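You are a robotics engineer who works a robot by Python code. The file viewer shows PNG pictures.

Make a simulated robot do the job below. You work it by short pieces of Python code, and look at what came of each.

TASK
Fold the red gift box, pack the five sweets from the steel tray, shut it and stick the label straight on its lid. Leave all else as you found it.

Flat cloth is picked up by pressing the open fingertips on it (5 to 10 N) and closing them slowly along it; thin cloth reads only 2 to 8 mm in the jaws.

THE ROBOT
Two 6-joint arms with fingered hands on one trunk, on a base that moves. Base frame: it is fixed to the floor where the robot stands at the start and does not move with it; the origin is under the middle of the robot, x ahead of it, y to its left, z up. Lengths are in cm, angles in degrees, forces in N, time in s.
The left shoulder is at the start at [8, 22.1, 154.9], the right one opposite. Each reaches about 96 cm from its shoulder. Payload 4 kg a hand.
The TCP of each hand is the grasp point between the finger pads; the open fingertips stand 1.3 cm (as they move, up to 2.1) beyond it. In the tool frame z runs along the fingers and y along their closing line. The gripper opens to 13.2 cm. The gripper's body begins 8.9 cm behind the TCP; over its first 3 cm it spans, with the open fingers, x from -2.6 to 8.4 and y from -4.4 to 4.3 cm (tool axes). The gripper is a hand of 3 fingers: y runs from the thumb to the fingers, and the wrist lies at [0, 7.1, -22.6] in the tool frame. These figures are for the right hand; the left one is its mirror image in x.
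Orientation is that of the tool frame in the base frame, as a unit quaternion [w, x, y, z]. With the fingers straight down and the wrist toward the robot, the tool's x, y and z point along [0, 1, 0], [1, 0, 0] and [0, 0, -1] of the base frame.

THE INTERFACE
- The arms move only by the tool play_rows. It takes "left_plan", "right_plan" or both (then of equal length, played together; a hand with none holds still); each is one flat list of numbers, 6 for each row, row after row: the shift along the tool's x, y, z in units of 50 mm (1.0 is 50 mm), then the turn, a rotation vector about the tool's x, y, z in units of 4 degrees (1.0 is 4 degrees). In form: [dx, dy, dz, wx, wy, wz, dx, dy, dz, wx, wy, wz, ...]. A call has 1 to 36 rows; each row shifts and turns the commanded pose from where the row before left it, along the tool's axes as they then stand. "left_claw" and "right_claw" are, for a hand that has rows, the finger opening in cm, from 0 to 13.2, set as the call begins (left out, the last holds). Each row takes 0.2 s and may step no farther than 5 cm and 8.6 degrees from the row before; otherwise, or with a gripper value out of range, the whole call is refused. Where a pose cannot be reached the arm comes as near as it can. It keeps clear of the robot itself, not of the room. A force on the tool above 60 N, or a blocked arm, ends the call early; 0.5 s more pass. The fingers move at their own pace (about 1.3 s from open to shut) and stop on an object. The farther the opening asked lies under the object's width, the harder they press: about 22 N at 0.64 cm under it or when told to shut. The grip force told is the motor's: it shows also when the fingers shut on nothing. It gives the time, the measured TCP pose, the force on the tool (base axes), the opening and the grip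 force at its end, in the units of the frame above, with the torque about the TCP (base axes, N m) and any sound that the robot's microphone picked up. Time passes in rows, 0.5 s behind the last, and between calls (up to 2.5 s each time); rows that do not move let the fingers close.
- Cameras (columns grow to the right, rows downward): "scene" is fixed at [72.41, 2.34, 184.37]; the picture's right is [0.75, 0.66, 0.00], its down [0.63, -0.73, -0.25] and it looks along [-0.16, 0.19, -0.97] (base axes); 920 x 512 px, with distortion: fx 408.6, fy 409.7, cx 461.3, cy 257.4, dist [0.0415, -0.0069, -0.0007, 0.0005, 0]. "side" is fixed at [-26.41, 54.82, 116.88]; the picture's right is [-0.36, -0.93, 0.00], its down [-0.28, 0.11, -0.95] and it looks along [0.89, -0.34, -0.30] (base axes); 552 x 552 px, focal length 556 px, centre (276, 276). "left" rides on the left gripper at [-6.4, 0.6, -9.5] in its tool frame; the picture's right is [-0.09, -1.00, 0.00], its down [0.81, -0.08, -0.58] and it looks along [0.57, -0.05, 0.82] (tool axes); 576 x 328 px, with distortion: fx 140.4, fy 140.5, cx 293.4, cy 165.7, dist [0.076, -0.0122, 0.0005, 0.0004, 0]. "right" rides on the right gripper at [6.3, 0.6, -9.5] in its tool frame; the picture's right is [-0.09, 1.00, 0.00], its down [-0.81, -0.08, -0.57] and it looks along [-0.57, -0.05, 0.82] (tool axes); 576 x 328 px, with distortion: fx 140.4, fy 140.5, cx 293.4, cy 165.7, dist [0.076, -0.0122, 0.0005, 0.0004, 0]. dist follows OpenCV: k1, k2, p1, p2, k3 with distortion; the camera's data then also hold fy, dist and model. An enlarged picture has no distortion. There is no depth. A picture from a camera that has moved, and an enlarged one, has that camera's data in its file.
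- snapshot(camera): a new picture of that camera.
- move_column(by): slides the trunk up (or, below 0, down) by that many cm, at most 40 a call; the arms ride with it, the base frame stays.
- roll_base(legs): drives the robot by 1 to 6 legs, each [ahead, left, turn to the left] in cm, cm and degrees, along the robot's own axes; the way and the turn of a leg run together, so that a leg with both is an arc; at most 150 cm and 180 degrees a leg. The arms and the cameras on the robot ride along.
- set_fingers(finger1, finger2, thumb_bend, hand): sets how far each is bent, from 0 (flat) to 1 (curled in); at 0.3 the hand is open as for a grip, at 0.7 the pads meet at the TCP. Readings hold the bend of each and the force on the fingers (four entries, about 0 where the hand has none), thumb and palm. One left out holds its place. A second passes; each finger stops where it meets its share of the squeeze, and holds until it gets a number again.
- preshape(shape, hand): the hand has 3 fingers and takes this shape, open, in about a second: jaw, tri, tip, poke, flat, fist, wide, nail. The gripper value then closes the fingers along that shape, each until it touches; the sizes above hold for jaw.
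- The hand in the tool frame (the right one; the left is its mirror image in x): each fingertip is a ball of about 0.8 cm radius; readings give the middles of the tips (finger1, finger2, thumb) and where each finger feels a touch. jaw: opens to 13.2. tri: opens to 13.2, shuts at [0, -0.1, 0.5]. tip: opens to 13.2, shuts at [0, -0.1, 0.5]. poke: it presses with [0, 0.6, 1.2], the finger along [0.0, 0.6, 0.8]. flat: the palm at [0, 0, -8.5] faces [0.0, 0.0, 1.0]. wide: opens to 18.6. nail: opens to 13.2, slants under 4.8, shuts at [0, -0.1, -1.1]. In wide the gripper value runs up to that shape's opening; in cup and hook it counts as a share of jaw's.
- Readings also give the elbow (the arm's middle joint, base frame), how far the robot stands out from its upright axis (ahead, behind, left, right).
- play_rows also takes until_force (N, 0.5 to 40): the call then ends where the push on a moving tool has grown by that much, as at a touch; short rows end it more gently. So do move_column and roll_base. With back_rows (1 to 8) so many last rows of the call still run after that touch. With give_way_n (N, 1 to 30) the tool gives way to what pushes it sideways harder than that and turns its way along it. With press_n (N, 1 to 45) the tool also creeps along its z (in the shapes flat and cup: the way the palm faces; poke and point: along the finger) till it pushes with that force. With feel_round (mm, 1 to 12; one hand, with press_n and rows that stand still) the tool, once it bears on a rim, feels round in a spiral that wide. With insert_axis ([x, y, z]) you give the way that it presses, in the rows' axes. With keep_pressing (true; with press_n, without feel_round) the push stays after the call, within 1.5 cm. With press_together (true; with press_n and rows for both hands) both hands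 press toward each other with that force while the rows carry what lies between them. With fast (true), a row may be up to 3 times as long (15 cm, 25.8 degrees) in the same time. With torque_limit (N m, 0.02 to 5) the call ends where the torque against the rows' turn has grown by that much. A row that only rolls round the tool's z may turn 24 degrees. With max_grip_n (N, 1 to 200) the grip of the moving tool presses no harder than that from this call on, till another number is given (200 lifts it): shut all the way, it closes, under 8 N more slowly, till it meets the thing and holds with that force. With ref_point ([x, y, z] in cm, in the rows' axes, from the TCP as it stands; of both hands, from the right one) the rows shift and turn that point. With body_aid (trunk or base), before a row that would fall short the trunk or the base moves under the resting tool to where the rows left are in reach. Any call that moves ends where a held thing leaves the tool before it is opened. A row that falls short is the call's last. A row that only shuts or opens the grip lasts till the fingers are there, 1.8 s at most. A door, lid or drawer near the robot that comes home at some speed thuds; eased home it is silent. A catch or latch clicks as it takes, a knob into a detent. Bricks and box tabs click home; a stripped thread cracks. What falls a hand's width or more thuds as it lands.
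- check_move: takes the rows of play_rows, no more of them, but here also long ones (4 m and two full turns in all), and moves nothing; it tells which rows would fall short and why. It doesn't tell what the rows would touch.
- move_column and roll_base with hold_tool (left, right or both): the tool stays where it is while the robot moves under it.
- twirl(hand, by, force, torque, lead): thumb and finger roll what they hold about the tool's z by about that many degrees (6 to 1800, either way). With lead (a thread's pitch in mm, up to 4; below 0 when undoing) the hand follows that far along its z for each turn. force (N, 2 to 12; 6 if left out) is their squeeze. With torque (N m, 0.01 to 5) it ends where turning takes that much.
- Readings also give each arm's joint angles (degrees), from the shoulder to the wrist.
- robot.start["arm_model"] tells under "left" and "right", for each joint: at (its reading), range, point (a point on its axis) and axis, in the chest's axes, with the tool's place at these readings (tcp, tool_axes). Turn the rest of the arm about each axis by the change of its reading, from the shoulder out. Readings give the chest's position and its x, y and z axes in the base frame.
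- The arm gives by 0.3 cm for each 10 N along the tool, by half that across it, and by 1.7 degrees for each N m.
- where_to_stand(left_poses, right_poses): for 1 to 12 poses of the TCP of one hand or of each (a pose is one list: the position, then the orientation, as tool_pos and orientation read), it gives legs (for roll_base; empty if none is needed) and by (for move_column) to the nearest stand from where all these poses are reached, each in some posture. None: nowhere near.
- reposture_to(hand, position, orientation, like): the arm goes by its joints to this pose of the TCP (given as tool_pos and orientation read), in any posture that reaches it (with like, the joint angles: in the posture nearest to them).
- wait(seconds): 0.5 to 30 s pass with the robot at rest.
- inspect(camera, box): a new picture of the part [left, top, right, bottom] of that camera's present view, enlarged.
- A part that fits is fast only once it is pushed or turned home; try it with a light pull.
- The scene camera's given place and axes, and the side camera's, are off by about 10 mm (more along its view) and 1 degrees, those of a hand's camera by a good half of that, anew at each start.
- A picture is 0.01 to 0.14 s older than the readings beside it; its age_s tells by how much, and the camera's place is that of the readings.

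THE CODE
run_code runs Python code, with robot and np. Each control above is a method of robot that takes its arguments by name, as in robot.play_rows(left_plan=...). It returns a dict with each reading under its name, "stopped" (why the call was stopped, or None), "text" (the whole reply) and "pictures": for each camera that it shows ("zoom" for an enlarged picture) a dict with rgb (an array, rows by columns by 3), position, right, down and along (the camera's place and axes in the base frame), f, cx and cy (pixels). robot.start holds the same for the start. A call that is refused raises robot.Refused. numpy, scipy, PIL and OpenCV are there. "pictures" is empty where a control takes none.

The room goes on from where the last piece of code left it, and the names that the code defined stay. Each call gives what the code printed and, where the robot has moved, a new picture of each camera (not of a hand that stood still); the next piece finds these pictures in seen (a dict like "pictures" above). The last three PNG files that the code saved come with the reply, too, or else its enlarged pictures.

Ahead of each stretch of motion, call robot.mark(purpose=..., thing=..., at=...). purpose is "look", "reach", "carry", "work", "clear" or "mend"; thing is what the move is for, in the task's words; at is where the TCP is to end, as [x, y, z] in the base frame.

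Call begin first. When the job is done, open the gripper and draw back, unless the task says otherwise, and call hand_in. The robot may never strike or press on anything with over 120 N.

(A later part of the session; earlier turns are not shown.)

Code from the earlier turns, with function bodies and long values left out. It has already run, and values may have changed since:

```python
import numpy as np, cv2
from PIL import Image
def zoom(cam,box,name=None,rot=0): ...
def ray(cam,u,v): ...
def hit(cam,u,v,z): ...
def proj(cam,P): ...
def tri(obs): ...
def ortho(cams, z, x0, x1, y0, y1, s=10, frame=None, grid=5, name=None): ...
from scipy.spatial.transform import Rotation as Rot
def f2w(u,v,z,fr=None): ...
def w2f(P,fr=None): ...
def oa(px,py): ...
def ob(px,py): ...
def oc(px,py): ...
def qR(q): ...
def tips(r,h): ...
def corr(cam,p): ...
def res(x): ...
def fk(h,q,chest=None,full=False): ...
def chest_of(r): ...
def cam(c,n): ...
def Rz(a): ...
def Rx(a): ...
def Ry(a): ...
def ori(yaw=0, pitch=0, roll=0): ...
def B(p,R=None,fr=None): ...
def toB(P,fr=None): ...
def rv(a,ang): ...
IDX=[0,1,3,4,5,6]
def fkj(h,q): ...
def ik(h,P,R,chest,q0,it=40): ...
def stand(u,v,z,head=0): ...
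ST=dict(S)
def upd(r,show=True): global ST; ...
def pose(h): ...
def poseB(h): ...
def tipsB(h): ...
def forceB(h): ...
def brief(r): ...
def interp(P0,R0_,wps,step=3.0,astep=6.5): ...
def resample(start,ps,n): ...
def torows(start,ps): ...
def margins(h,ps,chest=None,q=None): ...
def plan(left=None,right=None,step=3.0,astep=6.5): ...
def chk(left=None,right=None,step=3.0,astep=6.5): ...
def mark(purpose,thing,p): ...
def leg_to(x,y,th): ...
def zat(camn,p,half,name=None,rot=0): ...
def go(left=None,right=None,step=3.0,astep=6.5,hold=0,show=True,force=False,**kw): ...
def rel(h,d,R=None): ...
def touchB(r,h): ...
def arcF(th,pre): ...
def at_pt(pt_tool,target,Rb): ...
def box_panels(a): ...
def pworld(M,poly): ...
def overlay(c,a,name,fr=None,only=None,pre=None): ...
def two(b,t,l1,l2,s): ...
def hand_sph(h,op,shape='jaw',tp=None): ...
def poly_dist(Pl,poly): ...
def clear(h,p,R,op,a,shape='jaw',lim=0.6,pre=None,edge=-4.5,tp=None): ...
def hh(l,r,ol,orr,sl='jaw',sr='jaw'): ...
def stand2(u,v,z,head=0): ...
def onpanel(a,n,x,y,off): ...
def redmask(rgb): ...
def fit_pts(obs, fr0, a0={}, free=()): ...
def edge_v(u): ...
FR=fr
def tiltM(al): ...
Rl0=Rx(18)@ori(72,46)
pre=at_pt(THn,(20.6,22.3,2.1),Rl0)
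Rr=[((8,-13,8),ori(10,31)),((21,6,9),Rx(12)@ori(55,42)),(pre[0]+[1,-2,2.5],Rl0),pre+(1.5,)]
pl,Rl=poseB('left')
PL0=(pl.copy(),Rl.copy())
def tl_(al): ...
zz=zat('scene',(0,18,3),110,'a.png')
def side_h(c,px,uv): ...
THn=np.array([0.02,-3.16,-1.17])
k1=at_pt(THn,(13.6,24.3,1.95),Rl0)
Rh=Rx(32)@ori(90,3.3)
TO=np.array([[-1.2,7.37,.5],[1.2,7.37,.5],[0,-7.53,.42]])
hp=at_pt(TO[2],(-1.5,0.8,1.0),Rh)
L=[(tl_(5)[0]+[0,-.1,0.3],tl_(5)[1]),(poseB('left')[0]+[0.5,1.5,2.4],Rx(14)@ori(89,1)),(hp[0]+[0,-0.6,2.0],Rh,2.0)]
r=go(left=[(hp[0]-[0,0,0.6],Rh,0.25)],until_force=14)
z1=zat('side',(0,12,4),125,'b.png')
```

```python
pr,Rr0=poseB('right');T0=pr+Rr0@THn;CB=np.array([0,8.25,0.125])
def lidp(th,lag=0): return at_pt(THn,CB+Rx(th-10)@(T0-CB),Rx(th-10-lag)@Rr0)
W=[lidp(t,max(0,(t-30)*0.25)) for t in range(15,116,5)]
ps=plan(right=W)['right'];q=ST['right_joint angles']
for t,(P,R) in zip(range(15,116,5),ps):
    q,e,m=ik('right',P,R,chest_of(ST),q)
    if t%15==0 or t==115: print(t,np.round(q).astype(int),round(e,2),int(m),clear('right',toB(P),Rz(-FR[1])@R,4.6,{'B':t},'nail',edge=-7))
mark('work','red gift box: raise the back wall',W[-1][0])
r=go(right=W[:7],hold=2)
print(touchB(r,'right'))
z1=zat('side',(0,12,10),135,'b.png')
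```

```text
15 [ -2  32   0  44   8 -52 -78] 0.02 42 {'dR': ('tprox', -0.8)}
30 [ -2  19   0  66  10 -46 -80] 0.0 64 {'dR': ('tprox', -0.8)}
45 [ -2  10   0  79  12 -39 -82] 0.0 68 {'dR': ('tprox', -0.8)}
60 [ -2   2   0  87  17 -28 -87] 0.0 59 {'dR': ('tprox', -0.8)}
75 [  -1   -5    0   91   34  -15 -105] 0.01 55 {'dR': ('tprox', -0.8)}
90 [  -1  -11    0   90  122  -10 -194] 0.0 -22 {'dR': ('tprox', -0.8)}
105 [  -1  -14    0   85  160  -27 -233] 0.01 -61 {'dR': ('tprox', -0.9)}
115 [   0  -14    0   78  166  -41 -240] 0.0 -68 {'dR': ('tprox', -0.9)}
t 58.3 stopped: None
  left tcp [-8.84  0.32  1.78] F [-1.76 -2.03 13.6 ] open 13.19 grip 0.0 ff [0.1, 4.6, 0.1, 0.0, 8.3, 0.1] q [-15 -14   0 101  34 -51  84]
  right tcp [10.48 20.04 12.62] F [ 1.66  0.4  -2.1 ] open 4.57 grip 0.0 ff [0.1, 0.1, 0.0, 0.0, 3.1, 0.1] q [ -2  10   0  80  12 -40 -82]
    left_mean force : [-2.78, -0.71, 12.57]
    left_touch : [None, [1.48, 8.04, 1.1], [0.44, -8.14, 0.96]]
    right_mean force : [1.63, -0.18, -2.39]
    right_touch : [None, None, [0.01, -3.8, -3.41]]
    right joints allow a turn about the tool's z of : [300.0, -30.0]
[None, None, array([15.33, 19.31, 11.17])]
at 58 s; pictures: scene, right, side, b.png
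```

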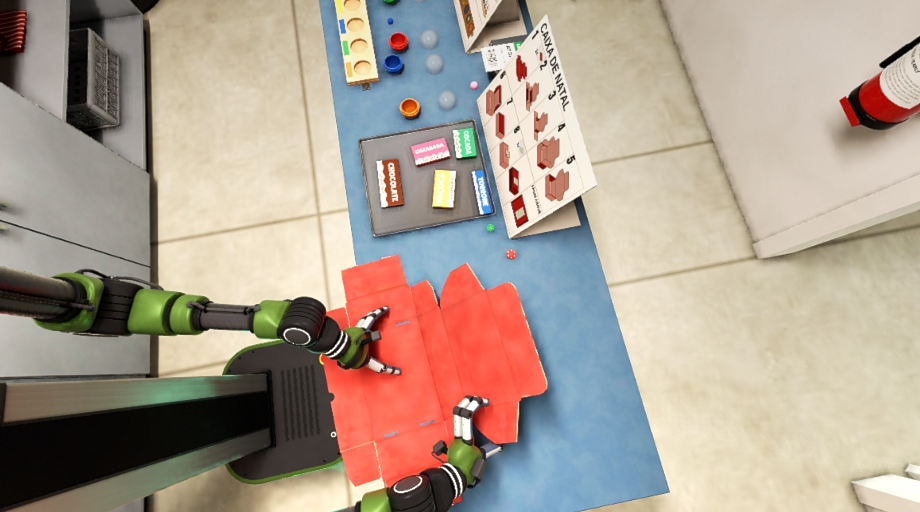

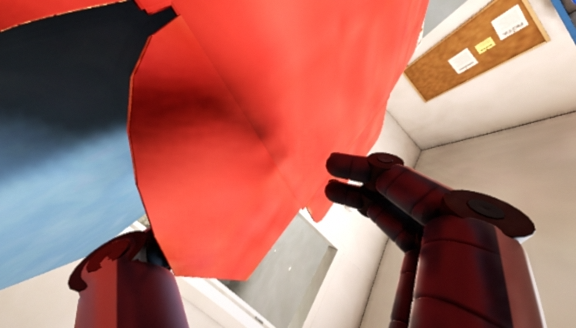

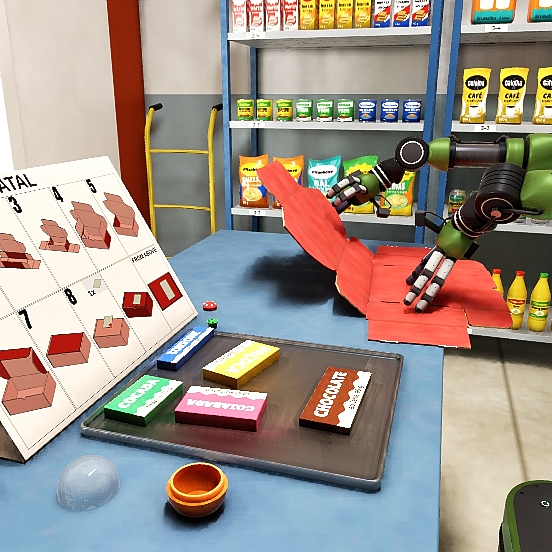

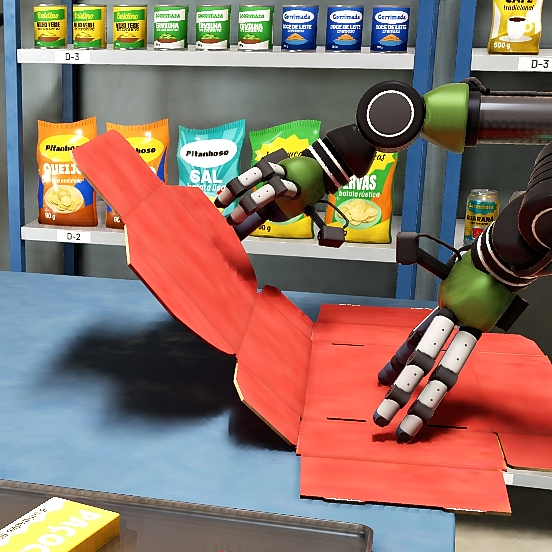

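```python
zz=zat('scene',(0,12,8),130)
def ikw(h,P,R,chest,q0,j4,pt=np.zeros(3),w=0.5,it=60):
    # point pt of the tool at P; orientation as near R as a forearm roll of about j4 allows
    cp,cR=chest;P=cR.T@(P-cp);R=cR.T@R;q=np.array(q0,float)
    for k in range(it):
        p,Rt,J,_=fkj(h,q);d_=Rt@pt;Jp=J[:3]+np.cross(J[3:].T/20,d_).T
        A=np.vstack([Jp*5,J[3:],np.array([[0,0,0,20*w,0,0]])]);e=np.r_[5*(P-p-d_),20*Rot.from_matrix(R@Rt.T).as_rotvec(),20*w*np.radians(j4-q[4])]
        d=np.degrees(np.linalg.solve(A.T@A+0.1*np.eye(6),A.T@e));d*=min(1,15/np.abs(d).max());q[IDX]+=d
        if np.abs(d).max()<0.01: break
    p,Rt,_,_=fkj(h,q);return q,(toB(cp+cR@p),Rz(-FR[1])@cR@Rt)
q=ST['right_joint angles'];W2=[]
for t in range(50,121,5):
    k=lidp(t,(t-30)*0.2);tip=B(k[0]+k[1]@THn)
    q,kk=ikw('right',tip,B(*k)[1],chest_of(ST),q,12,THn,w=1.0);W2.append(kk)
    if t%10==0: print(t,np.round(q).astype(int),np.degrees(Rot.from_matrix(kk[1]@k[1].T).as_rotvec()),clear('right',*kk,4.6,{'B':t-4,'lid':8,'dR':15},'nail',edge=-7),hh(poseB('left'),kk,13.2,4.6,'jaw','nail'))
chk(right=W2[:13])
overlay(z1,{'B':41,'lid':8,'dR':15},'b.png');overlay(zz,{'B':41,'lid':8,'dR':15},'a.png')
```

```text
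50 [ -2   7   0  82  12 -34 -83] [-0.08 -0.23 -0.33] {'dR': ('tprox', -0.6)} (17.5, 'tprox', 'cam')
60 [ -3   1   0  87  12 -26 -84] [-0.32 -0.67 -1.32] {'dR': ('tprox', -0.7)} (16.5, 'tprox', 'cam')
70 [ -3  -4   0  90  12 -16 -84] [-0.61 -0.91 -2.66] {'dR': ('tprox', -0.8)} (15.5, 'tprox', 'cam')
80 [ -4  -8   0  91  12  -4 -84] [-0.89 -0.79 -4.21] {'dR': ('tprox', -0.8)} (14.6, 'tprox', 'cam')
90 [ -6 -12   0  90  12   9 -83] [-1.06 -0.22 -5.69] {'dR': ('tprox', -1.0)} (13.2, 'palm', 'fprox')
100 [ -7 -14   0  86  11  23 -82] [-1.08  0.74 -6.81] {'dR': ('tprox', -1.1)} (11.9, 'palm', 'fprox')
110 [ -8 -14   0  79  10  38 -80] [-1.01  1.93 -7.41] {'dR': ('tprox', -1.2)} (11.0, 'palm', 'fmid')
120 [ -9 -12   0  69   9  54 -78] [-0.9   3.17 -7.52] {'FR': ('housing', 0.1), 'dR': ('tprox', -1.1)} (10.3, 'tprox', 'fmid')
right {'margin': np.float64(52.0), 'at': 11, 'n': 13, 'err': np.float64(0.0), 'dq': np.float64(7.7), 'q': array([ -8, -14,   0,  79,  10,  38, -80])}
every row is in reach
right fingertips at the last pose, as now bent (base frame): [[68.1, -14.8, 97.2], [68.5, -15.7, 99.4], [74.5, -14.5, 97.7]]
at 58 s; pictures: scene, side, b.png, a.png
```

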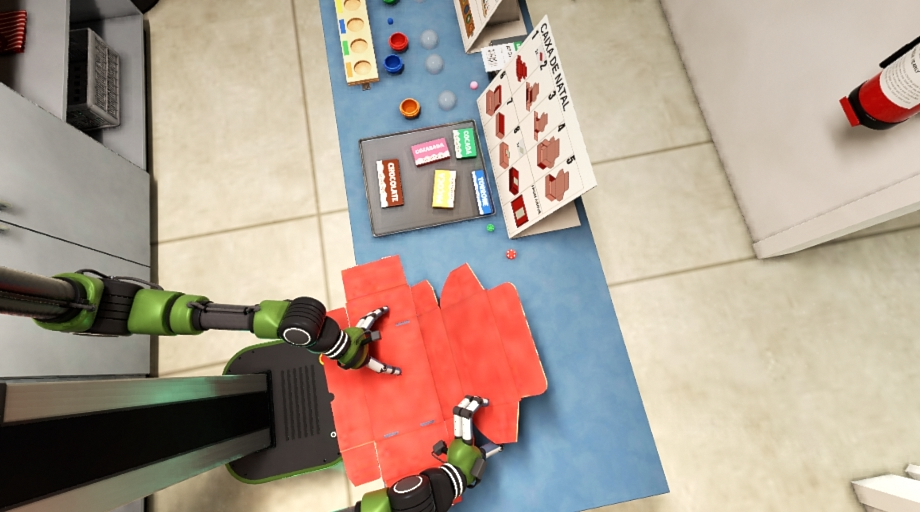

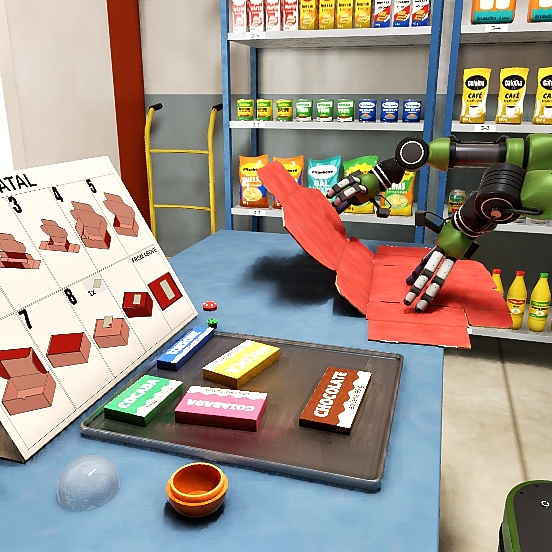

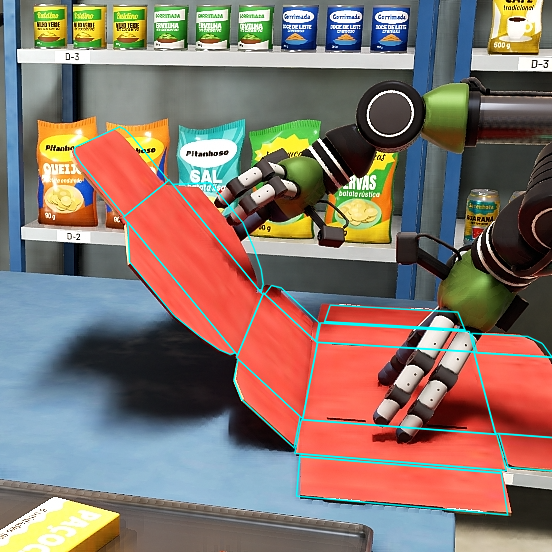

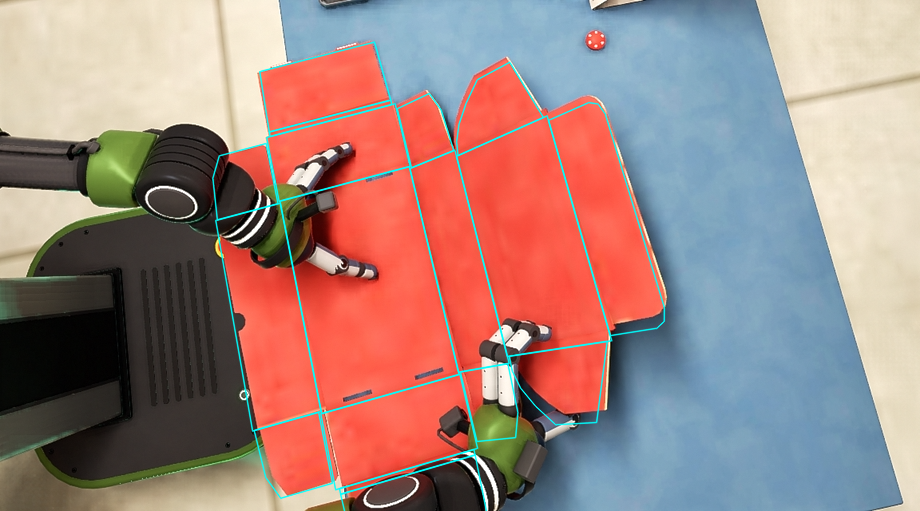

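```python
r=go(right=W2[:13],hold=2)
print(touchB(r,'right'),tipsB('right'))
z1=zat('side',(0,4,14),135);overlay(z1,{'B':106,'lid':8,'dR':15},'b.png')
```

```text
t 62.0 stopped: None
  left tcp [-8.8   0.34  1.91] F [-0.76 -3.53 15.5 ] open 13.19 grip 0.1 ff [0.0, 4.3, 0.0, 0.1, 10.9, 0.0] q [-14 -14   0 101  36 -52  83]
  right tcp [10.5   2.01 16.4 ] F [ 2.95  3.68 -4.  ] open 4.58 grip 0.1 ff [0.0, 0.0, 0.0, 0.0, 6.4, 0.1] q [ -8 -14   0  79   9  40 -79]
    left_mean force : [-3.02, -2.16, 14.89]
    left_touch : [None, [1.56, 7.9, 1.22], [0.49, -8.34, 0.98]]
    right_mean force : [4.07, 0.99, -3.1]
    right_touch : [None, None, [-0.16, -5.29, -5.42]]
    right joints allow a turn about the tool's z of : [20.0, -120.0]
[None, None, array([17.67,  1.61, 13.97])] [[ 8.46 -0.51 15.15]
 [ 9.24 -1.07 17.38]
 [13.73  3.32 15.64]]
at 62 s; pictures: scene, right, side, b.png
```

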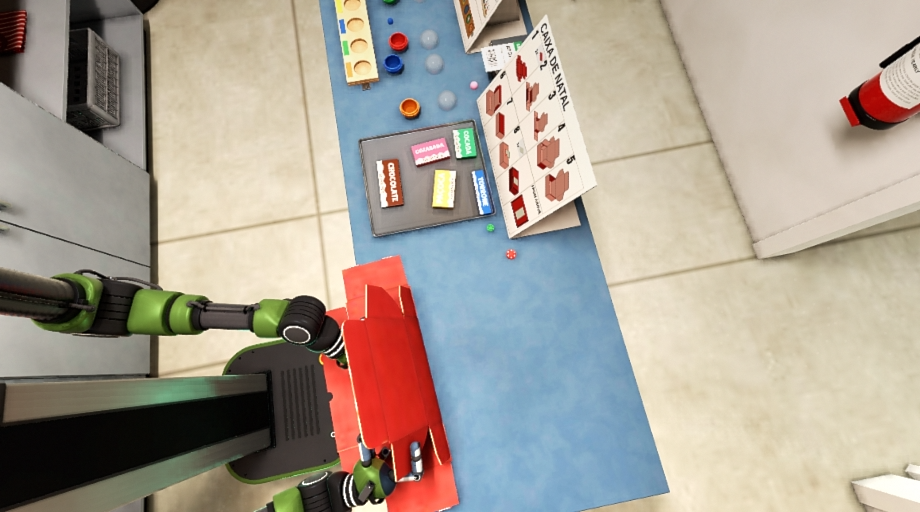

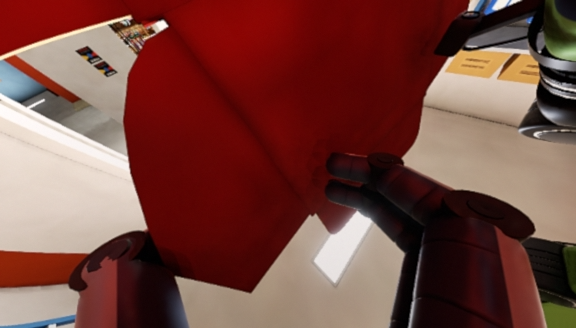

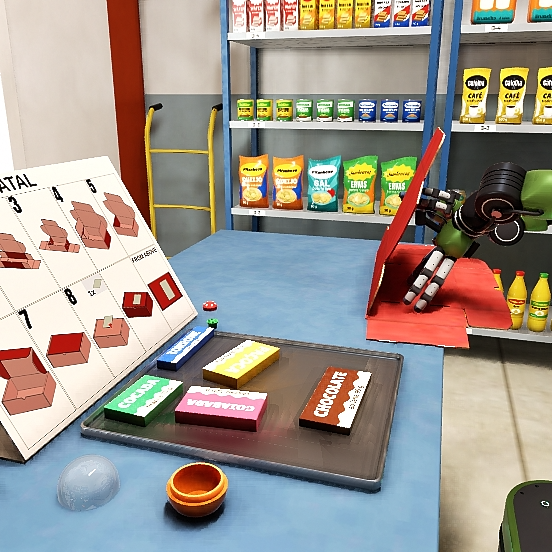

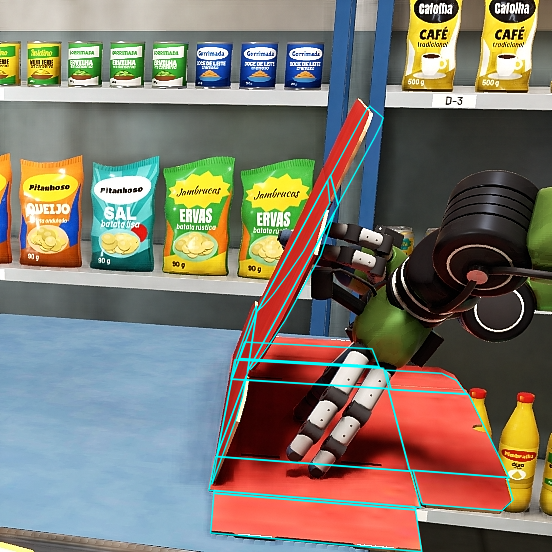

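```python
mark('clear','red gift box: back wall',W2[7][0]+[2,0,0])
r=go(right=[(W2[i][0]+[0.25*(12-i),0,0],W2[i][1]) for i in(11,10,9,8,7)],hold=2)
print(touchB(r,'right'),tipsB('right'))
z1=zat('side',(0,4,14),135);overlay(z1,{'B':81,'lid':4,'dR':15},'b.png')
```

```text
t 64.1 stopped: None
  left tcp [-8.91  0.49  1.72] F [ 1.2 -1.6 11.4] open 13.11 grip 0.0 ff [0.1, 4.6, 0.0, 0.0, 7.1, 0.1] q [-15 -13   0 100  34 -51  84]
  right tcp [11.47  9.74 17.35] F [-1.06  0.49  0.  ] open 4.56 grip 0.0 ff [0.0, 0.2, 0.0, 0.1, 0.6, 0.1] q [ -4 -11   0  92  -2   1 -69]
    left_mean force : [1.37, -2.37, 11.98]
    left_touch : [None, [1.56, 7.98, 1.16], [0.52, -8.21, 1.02]]
    right_mean force : [0.15, 1.25, -0.37]
    right_touch : [None, None, [0.08, -5.0, -4.89]]
    right joints allow a turn about the tool's z of : [0.0, 0.0]
[None, None, array([18.07,  8.93, 15.2 ])] [[ 9.52  6.87 17.06]
 [10.27  7.17 19.35]
 [14.52 10.76 16.21]]
at 64 s; pictures: scene, right, side, b.png
```

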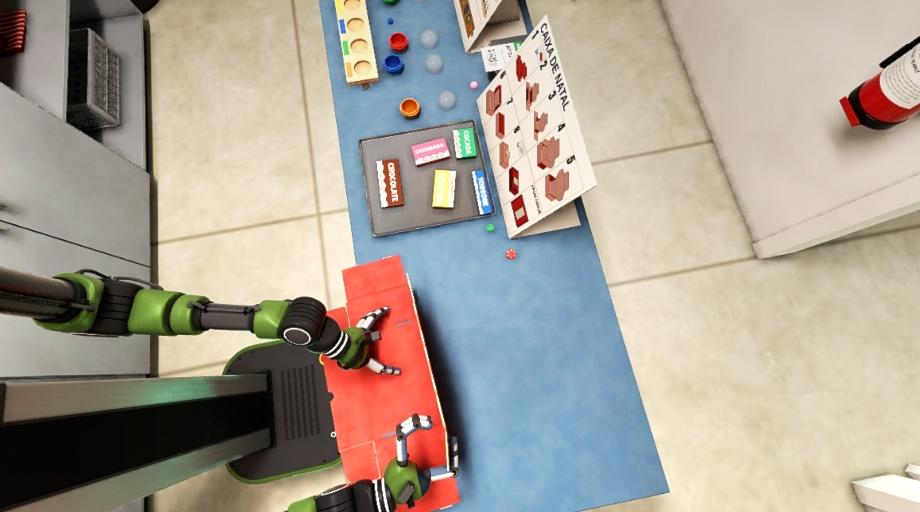

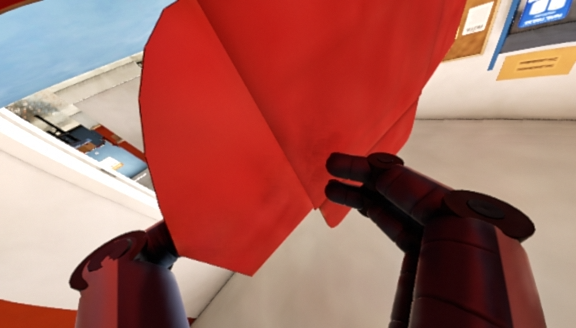

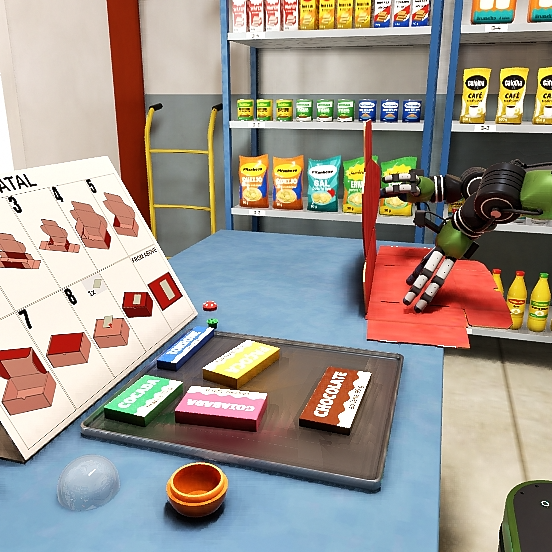

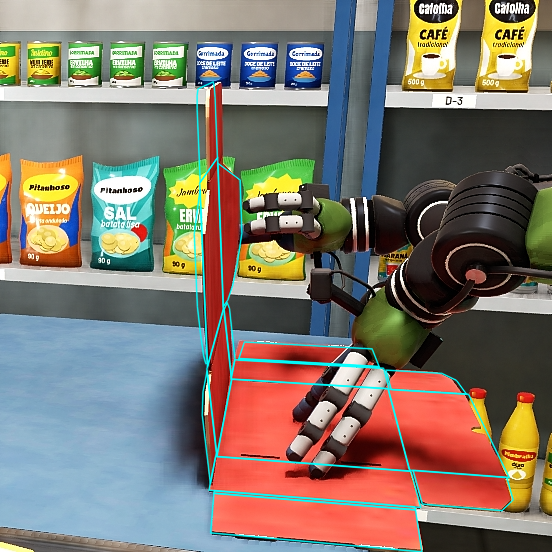

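```python
pl,Rl=poseB('left');tp=tipsB('left');print(tp)
for rl in(50,58,64):
    Rh2=Rx(rl)@ori(90,np.degrees(np.arcsin(1.2*np.sin(np.radians(rl))/14.9))+0.5)
    hp2=at_pt(TO[2],(-1.4,0.85-np.radians(rl-32)*0.8,1.05),Rh2)
    print(rl,clear('left',*hp2,13.2,{'B':119,'lid':8},lim=1.5),margins('left',plan(left=[hp2])['left']))
pr,Rr1=poseB('right');T1=pr+Rr1@THn
def lid2(t,yaw,lag,rad=16.8,u=14.3):
    tip=CB+Rx(t)@np.array([u,rad,-1.05]);return at_pt(THn,tip,Rx(t+8-lag)@ori(yaw,46))
print(T1,lid2(85,72,11)[0],pr)
q=ST['right_joint angles'];W3=[]
for t in range(90,126,5):
    f=(t-85)/40;k=lid2(t,72+28*f,11+24*f,rad=16.4)
    q,kk=ikw('right',B(k[0]+k[1]@THn),B(*k)[1],chest_of(ST),q,0,THn,w=0.5);W3.append(kk)
    print(t,np.round(q).astype(int),np.degrees(Rot.from_matrix(kk[1]@k[1].T).as_rotvec()),clear('right',*kk,4.6,{'B':t-5,'lid':8,'dR':22},'nail',edge=-7,lim=1),hh(hp2,kk,13.2,4.6,'jaw','nail'))
```

```text
[[-16.35   1.56   2.23]
 [-16.2   -0.48   1.01]
 [ -1.47   0.9    1.05]]
50 {'base': ('ttip', 0.0), 'lid': ('cam', 0.8), 'L': ('ftip', -0.3), 'table': ('ftip', -0.0)} {'margin': np.float64(47.1), 'at': 2, 'n': 3, 'err': np.float64(0.0), 'dq': np.float64(8.4), 'q': array([-20, -19,   0,  97,  40, -27,  69])}
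58 {'base': ('ttip', 0.0), 'L': ('ftip', -0.5), 'table': ('ftip', -0.2)} {'margin': np.float64(45.8), 'at': 3, 'n': 4, 'err': np.float64(0.01), 'dq': np.float64(15.1), 'q': array([-23, -20,   0,  93,  54, -15,  51])}
64 {'base': ('ttip', 0.0), 'L': ('ftip', -0.6), 'table': ('ftip', -0.3)} {'margin': np.float64(45.7), 'at': 4, 'n': 5, 'err': np.float64(0.01), 'dq': np.float64(38.0), 'q': array([-25, -20,   0,  89,  89,  -9,  13])}
[14.48 10.74 16.21] [11.42  9.45 17.92] [11.47  9.74 17.35]
90 [ -4 -12   0  92  -1   6 -74] [ 0.12 -0.26 -5.71] {'dR': ('tprox', 0.0)} (16.1, 'tprox', 'cam')
95 [ -4 -14   0  93  -2   8 -77] [ 0.17 -0.12 -5.81] {'dR': ('tprox', 0.1)} (15.6, 'tprox', 'fprox')
100 [ -3 -16   0  94  -2  11 -80] [ 0.21  0.01 -5.84] {'dR': ('tprox', 0.1)} (15.0, 'tprox', 'fprox')
105 [ -3 -17   0  94  -3  14 -83] [ 0.25  0.14 -5.8 ] {'dR': ('tprox', 0.2)} (14.3, 'tprox', 'fmid')
110 [ -3 -19   0  94  -3  17 -86] [ 0.27  0.26 -5.69] {'dR': ('tprox', 0.1)} (13.6, 'tprox', 'fmid')
115 [ -3 -21   0  94  -4  20 -89] [ 0.28  0.37 -5.52] {'dR': ('tprox', 0.1)} (12.9, 'tprox', 'fmid')
120 [ -3 -22   0  93  -4  24 -93] [ 0.28  0.46 -5.29] {'dR': ('tprox', 0.1)} (12.3, 'tprox', 'fmid')
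125 [ -3 -23   0  92  -4  28 -96] [ 0.27  0.54 -5.02] {'dR': ('tprox', 0.0)} (11.8, 'tprox', 'fmid')
at 64 s; pictures: none, as the robot has not moved
```

```python
ax=tp[2]-tp[1];ax/=np.linalg.norm(ax)
def rollL(d):
    Q=Rot.from_rotvec(ax*np.radians(d)).as_matrix();return (tp[2]+Q@(pl-tp[2])+np.array([0,-0.8*np.radians(d),0]),Q@Rl)
print(clear('left',*rollL(22),13.2,{'B':119,'lid':8},lim=1.5))
mark('work','red gift box: raise the back wall',W3[-1][0])
r=go(left=[rollL(d) for d in(3,7,11,15,19,22,22,22)],right=W3,hold=4)
print(touchB(r,'right'),tipsB('right'),Rz(-FR[1])@r['right_mean force'])
z1=zat('side',(0,0,14),135);overlay(z1,{'B':120,'lid':8,'dR':22},'b.png')
```

```text
{'base': ('ttip', 0.0), 'L': ('ftip', -0.1), 'table': ('ftip', 0.2)}
t 66.7 stopped: None
  left tcp [-8.77 -0.09  1.83] F [ 1.24  1.56 10.4 ] open 13.09 grip 0.0 ff [0.2, 3.1, 0.0, 0.1, 7.3, 0.1] q [-22 -20   0  96  43 -21  63]
  right tcp [11.19 -1.37 13.49] F [1.16 1.5  0.8 ] open 4.64 grip 0.0 ff [0.1, 0.0, 0.0, 0.0, 1.2, 0.0] q [ -3 -24   0  93  -3  28 -97]
    left_mean force : [1.09, 0.56, 10.31]
    left_touch : [None, [1.52, 7.83, 0.94], [0.53, -8.26, 0.97]]
    right_mean force : [1.13, 0.37, 0.14]
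    right_touch : [None, None, [0.39, -2.68, -1.72]]
    left joints allow a turn about the tool's z of : [320.0, -10.0]
    right joints allow a turn about the tool's z of : [20.0, -130.0]
[None, None, array([14.36, -0.95, 13.7 ])] [[ 9.79 -3.98 11.66]
 [ 9.37 -4.27 14.04]
 [14.34 -0.26 14.18]] [0.73 0.94 0.14]
at 67 s; pictures: scene, right, left, side, b.png
```

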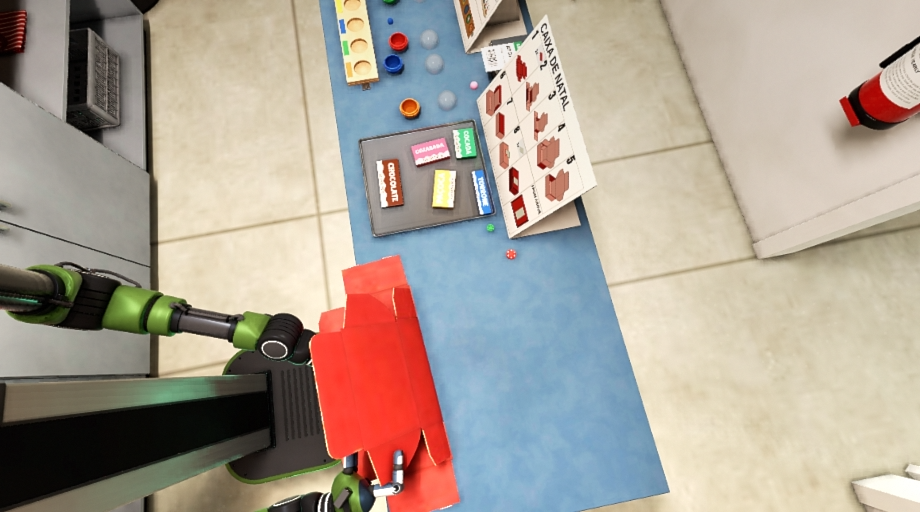

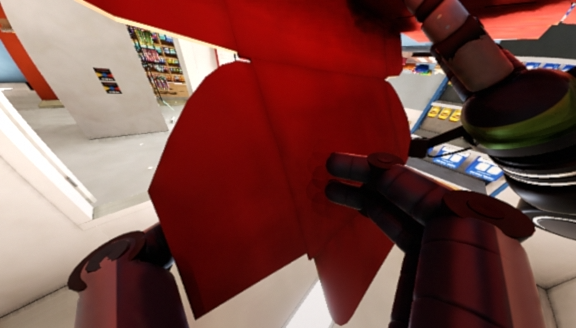

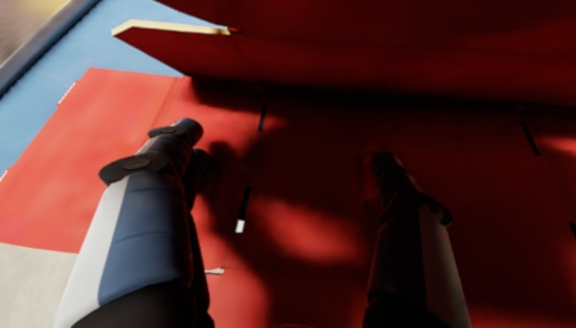

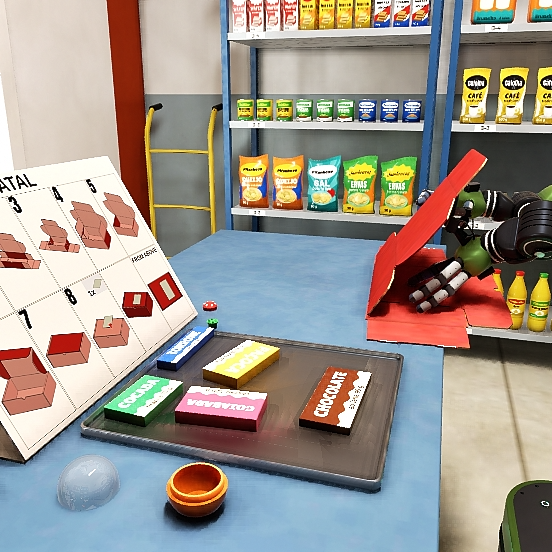

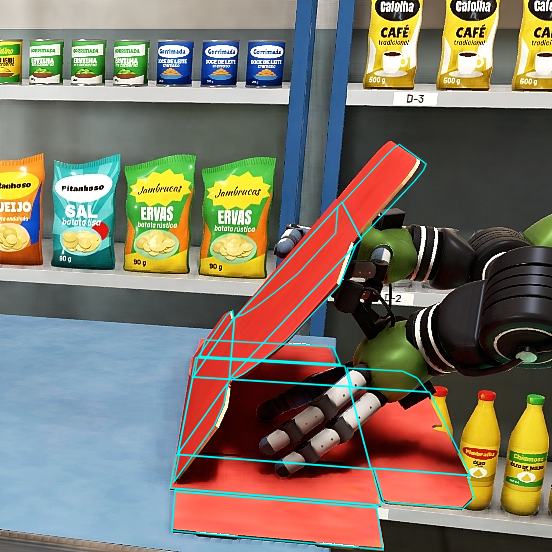

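```python
out=[W3[5],W3[3],W3[1],(W3[0][0]+[0.5,1.0,0],W3[0][1]),(W3[0][0]+[4,2.5,0],W3[0][1]),(W3[0][0]+[8,3,-0.5],Rx(-8)@W3[0][1]),(W3[0][0]+[12.5,3,-1.5],Rx(-18)@W3[0][1])]
print(margins('right',plan(right=out)['right']))
mark('clear','red gift box: back wall',out[-1][0])
r=go(right=out,step=3.2,astep=8)
z1=zat('side',(0,0,14),135);overlay(z1,{'B':90,'lid':2,'dR':5},'b.png')
zz=zat('scene',(0,0,4),140);overlay(zz,{'B':90,'lid':2,'dR':5},'a.png')
```

```text
{'margin': np.float64(25.8), 'at': 12, 'n': 13, 'err': np.float64(0.01), 'dq': np.float64(41.0), 'q': array([  17,   -4,    0,   93, -138,   30,   59])}
t 69.5 stopped: None
  left tcp [-8.77 -0.1   1.84] F [ 1.02  0.45 11.7 ] open 13.11 grip 0.0 ff [0.0, 4.0, 0.0, 0.0, 7.3, 0.1] q [-22 -20   0  96  42 -20  64]
  right tcp [23.77 11.01 15.94] F [ 0.06 -0.44 -0.5 ] open 4.65 grip 0.1 ff [0.1, 0.0, 0.0, 0.1, 0.1, 0.0] q [  17   -5    0   94 -137   30   58]
    left_touch : [None, [1.49, 7.92, 1.11], [0.47, -8.29, 1.01]]
    right joints allow a turn about the tool's z of : [150.0, -10.0]
at 69 s; pictures: scene, right, side, b.png, a.png
```

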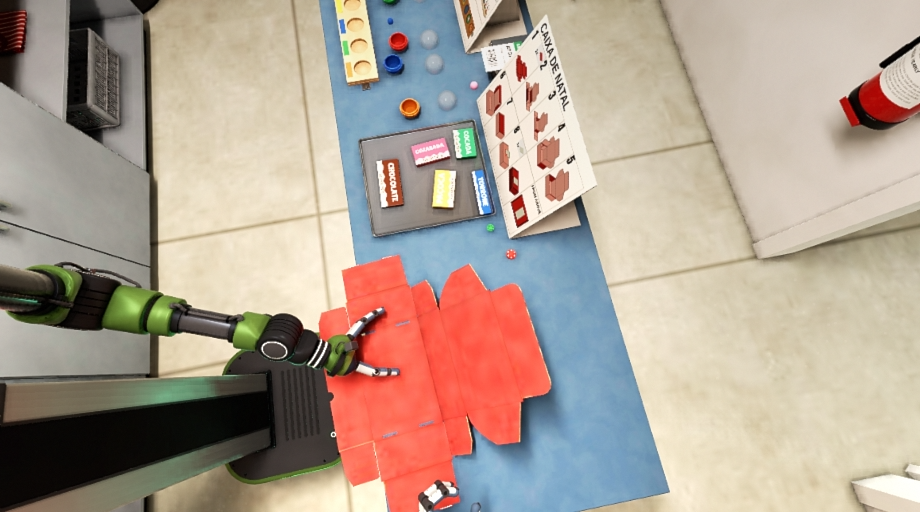

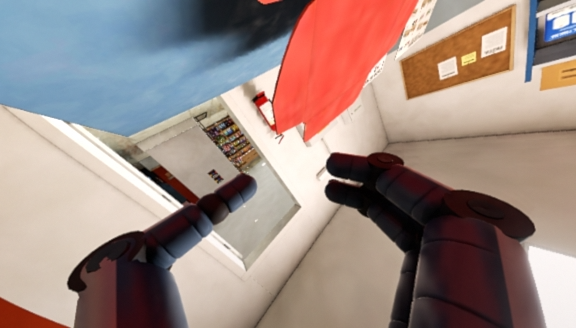

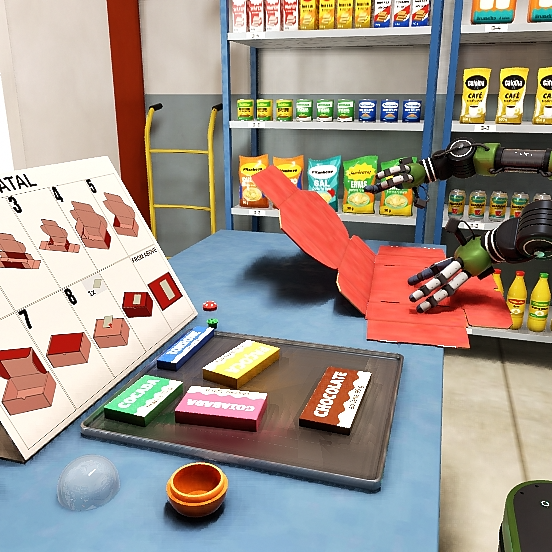

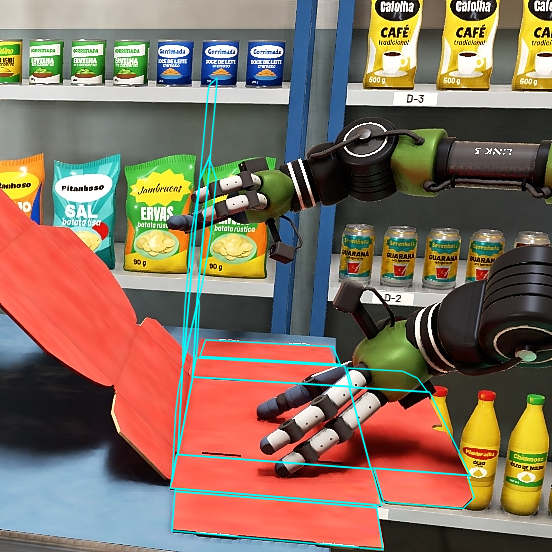

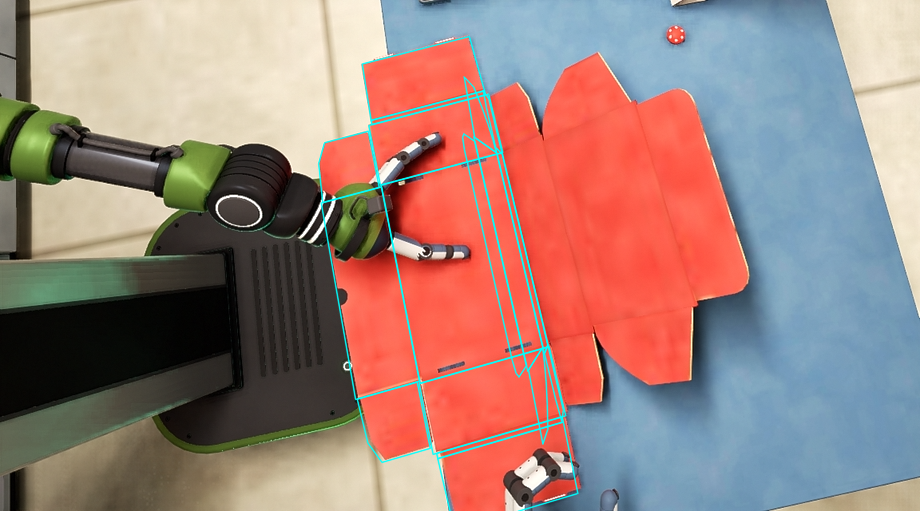

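```python
z1=zat('side',(0,14,8),135);zz=zat('scene',(0,6,4),140,'a.png');Image.fromarray(z1['rgb']).save('b.png')
```

```text
at 69 s; pictures: a.png, b.png
```

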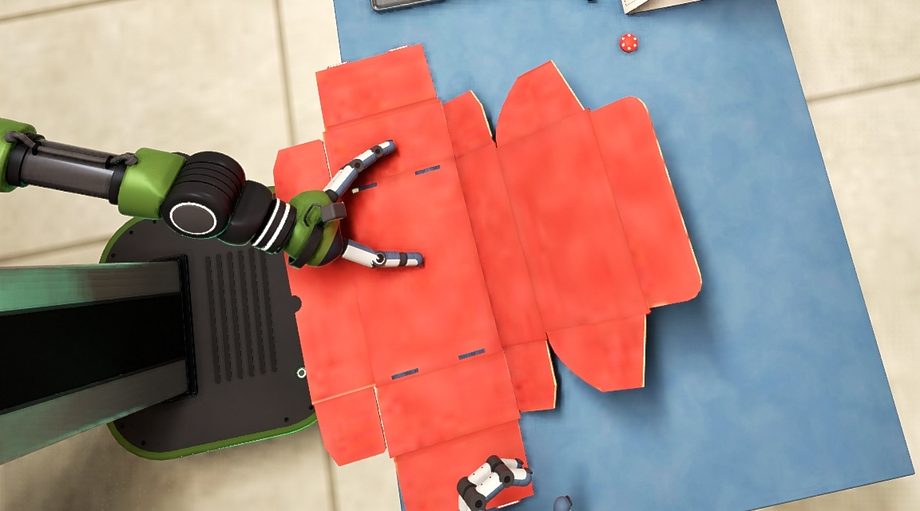

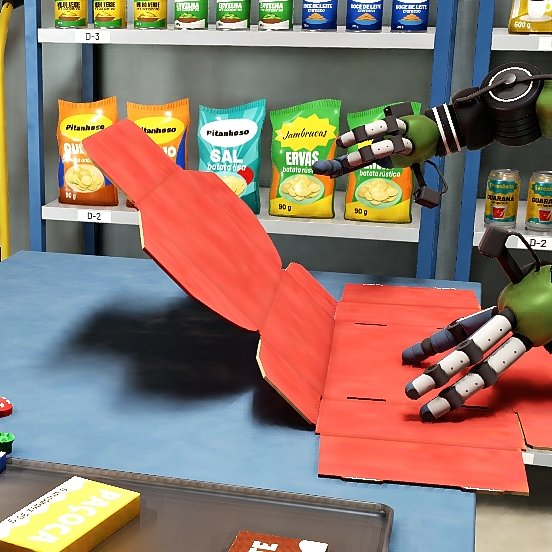

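```python
fr,A=fit_pts([(zz,('base',12,-4.35),(404.5,374)),(zz,('base',12,4.35),(471.5,354.5)),(zz,('base',-12,4.35),(427.5,170.5)),(zz,('iL',-8.05,7.6),(421,44)),(zz,('dL',-7.2,12.85),(551,61)),(zz,('dR',7.2,12.85),(644,386)),(zz,('BL',-7.75,6.3),(471,91)),(zz,('BR',7.75,6.3),(554,408)),(zz,('lid',-11.6,16.05),(587,110)),(zz,('lid',11.6,16.05),(648,313)),
(z1,('dL',-7.2,12.85),(141,246)),(z1,('BL',-7.75,6.3),(259,368)),(z1,('lid',-11.6,16.05),(135,204)),(z1,('iL',-8.05,7.6),(319,474))],FR,{'B':45},('B','lid','dR'))
FR=fr;print([round(float(edge_v(u)),1) for u in(-29,-19,0,19,29)]);overlay(z1,A,'b.png')
```

```text
fit [61.31 -9.61] -33.42 {'B': 41.9, 'lid': 3.1, 'dR': 3.2} res 0.81
[-3.9, -4.7, -6.1, -7.6, -8.4]
at 69 s; pictures: b.png
```

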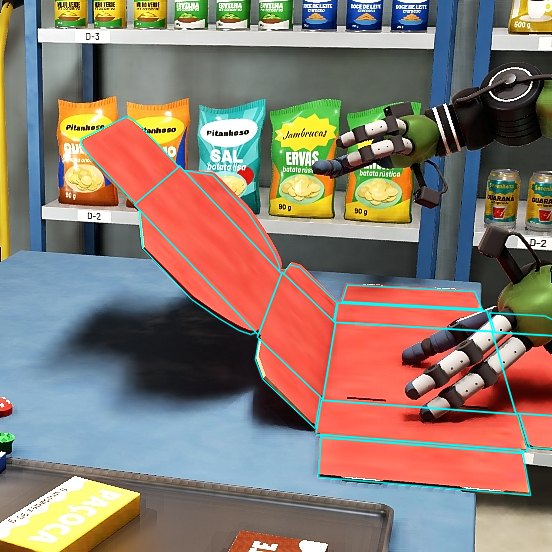

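```python
def jpath(h,goal,qg0=None,q0=None,start=None,step=3.5,astep=7.5):
    ch=chest_of(ST);q0=np.array(ST[h+'_joint angles'] if q0 is None else q0,float)
    qg,e,m=ik(h,*B(goal[0],goal[1]),ch,q0 if qg0 is None else qg0,it=100);assert e<0.1 and m>0,(e,m,qg)
    P0,R0_=pose(h) if start is None else B(*start);p,Rt,_,_=fkj(h,q0);dP=P0-(ch[0]+ch[1]@p);dR=Rot.from_matrix(R0_@(ch[1]@Rt).T).as_rotvec()
    D=[]
    for s in np.linspace(0,1,201):
        p,Rt,_,_=fkj(h,q0+(qg-q0)*s);D.append((ch[0]+ch[1]@p+dP*(1-s),Rot.from_rotvec(dR*(1-s)).as_matrix()@ch[1]@Rt))
    dq=np.abs(qg-q0).max()/200/14
    c=np.r_[0,np.cumsum([max(np.linalg.norm(b[0]-a[0])/step,np.degrees(Rot.from_matrix(a[1].T@b[1]).magnitude())/astep,dq) for a,b in zip(D,D[1:])])]
    n=int(np.ceil(c[-1]*1.05));idx=[int(np.argmin(abs(c-c[-1]*i/n))) for i in range(1,n+1)]
    return [(toB(D[i][0]),Rz(-FR[1])@D[i][1],4.9) for i in idx],qg
def sweep(h,W,op,a,shape='jaw',lim=0.8,**k):
    o={}
    for i,(P,R) in enumerate(plan(**{h:W},astep=8.5)[h]):
        for n,v in clear(h,toB(P),Rz(-FR[1])@R,op,a,shape,lim=lim,edge=edge_v(toB(P)[0]),**k).items():
            if n not in o or v[1]<o[n][1]: o[n]=v+(i,)
    return o
RF=ori(0,40)
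def fw(th,rho=6.3,u=7.5): return at_pt(THn,onpanel({'F':th},'F',u,-rho,-0.95),RF)
pre=at_pt(THn,(7.5,-19.5,-1.2),RF)
J,qg=jpath('right',(pre[0]+[1,-1.5,2.0],RF),[-42,-16,0,110,8,-90,43]);print(len(J),qg)
Rr=J+[pre,at_pt(THn,(7.5,-14.6,-1.3),RF)]
print(sweep('right',Rr,4.6,A,'nail'));print(np.array([w[0] for w in J[::3]]))
Rh3=ori(90,0.2);hp3=at_pt(TO[2],(-3.3,4.2,1.0),Rh3)
pl,Rl=poseB('left')
L=[(pl+[0,0,1.2],Rl),(hp3[0]+[0,0,1.3],Rh3)]
print(sweep('left',L,13.2,A),clear('left',*hp3,13.2,dict(A,F=172)))
chk(L,Rr,astep=8.5)
for th in(0,45,90,135,172): print(th,clear('right',*fw(th),4.6,dict(A,F=th),'nail',edge=-6.5),hh(hp3,fw(th),13.2,4.6,'jaw','nail'),ik('right',*B(*fw(th)),chest_of(ST),qg))
```

```text
22 [-39.41 -28.12   0.   115.41   0.1  -87.45  35.09]
{'F': ('ttip', 0.1, 24)}
[[ 22.3   11.15  18.77]
 [ 19.68  10.86  25.7 ]
 [ 20.25   8.97  28.4 ]
 [ 21.2    6.52  25.14]
 [ 19.97   2.86  18.12]
 [ 16.62  -2.51  10.91]
 [ 12.43  -9.56   5.33]
 [  8.53 -17.84   1.94]]
{} {'base': ('ttip', -0.0), 'L': ('ftip', -0.1), 'table': ('ftip', 0.2)}
left {'margin': np.float64(28.4), 'at': 24, 'n': 25, 'err': np.float64(0.01), 'dq': np.float64(3.8), 'q': array([ -4,  10,   0,  83,  39, -87,  98])}
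right {'margin': np.float64(27.6), 'at': 21, 'n': 25, 'err': np.float64(0.03), 'dq': np.float64(8.7), 'q': array([-33, -19,   0, 105,   0, -87,  29])}
every row is in reach
left fingertips at the last pose, as now bent (base frame): [[48.9, 5.0, 83.7], [47.6, 3.0, 83.7], [60.7, -4.3, 83.6]]
right fingertips at the last pose, as now bent (base frame): [[61.2, -21.1, 84.7], [63.2, -22.4, 84.7], [59.5, -25.9, 80.7]]
0 {'F': ('ttip', -0.4)} (15.2, 'tprox', 'fmid') (array([-32.94, -18.59,   0.  , 106.29,   0.09, -87.86,  28.63]), np.float64(0.018243905848674472), np.float64(27.13675908293574))
45 {'F': ('ttip', 0.0)} (14.5, 'tprox', 'fmid') (array([-31.72, -17.53,   0.  , 113.38,   0.09, -96.02,  27.43]), np.float64(3.8471233717098895e-05), np.float64(18.98425245272773))
90 {'F': ('ttip', 0.1)} (12.1, 'tprox', 'ftip') (array([ -28.1 ,  -11.55,    0.  ,  112.57,    0.08, -101.19,   23.81]), np.float64(0.001079021357190336), np.float64(13.806681533477715))
135 {'F': ('ttip', 0.1)} (9.5, 'tprox', 'ftip') (array([-24.95,  -4.99,   0.  , 104.35,   0.06, -99.53,  20.66]), np.float64(0.008981113610986646), np.float64(15.465857894363381))
172 {'F': ('ttip', 0.1)} (8.6, 'tprox', 'fmid') (array([-23.69,  -1.7 ,   0.  ,  95.38,   0.06, -93.86,  19.39]), np.float64(0.011625220392885428), np.float64(21.14429746978638))
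at 69 s; pictures: scene, side
```

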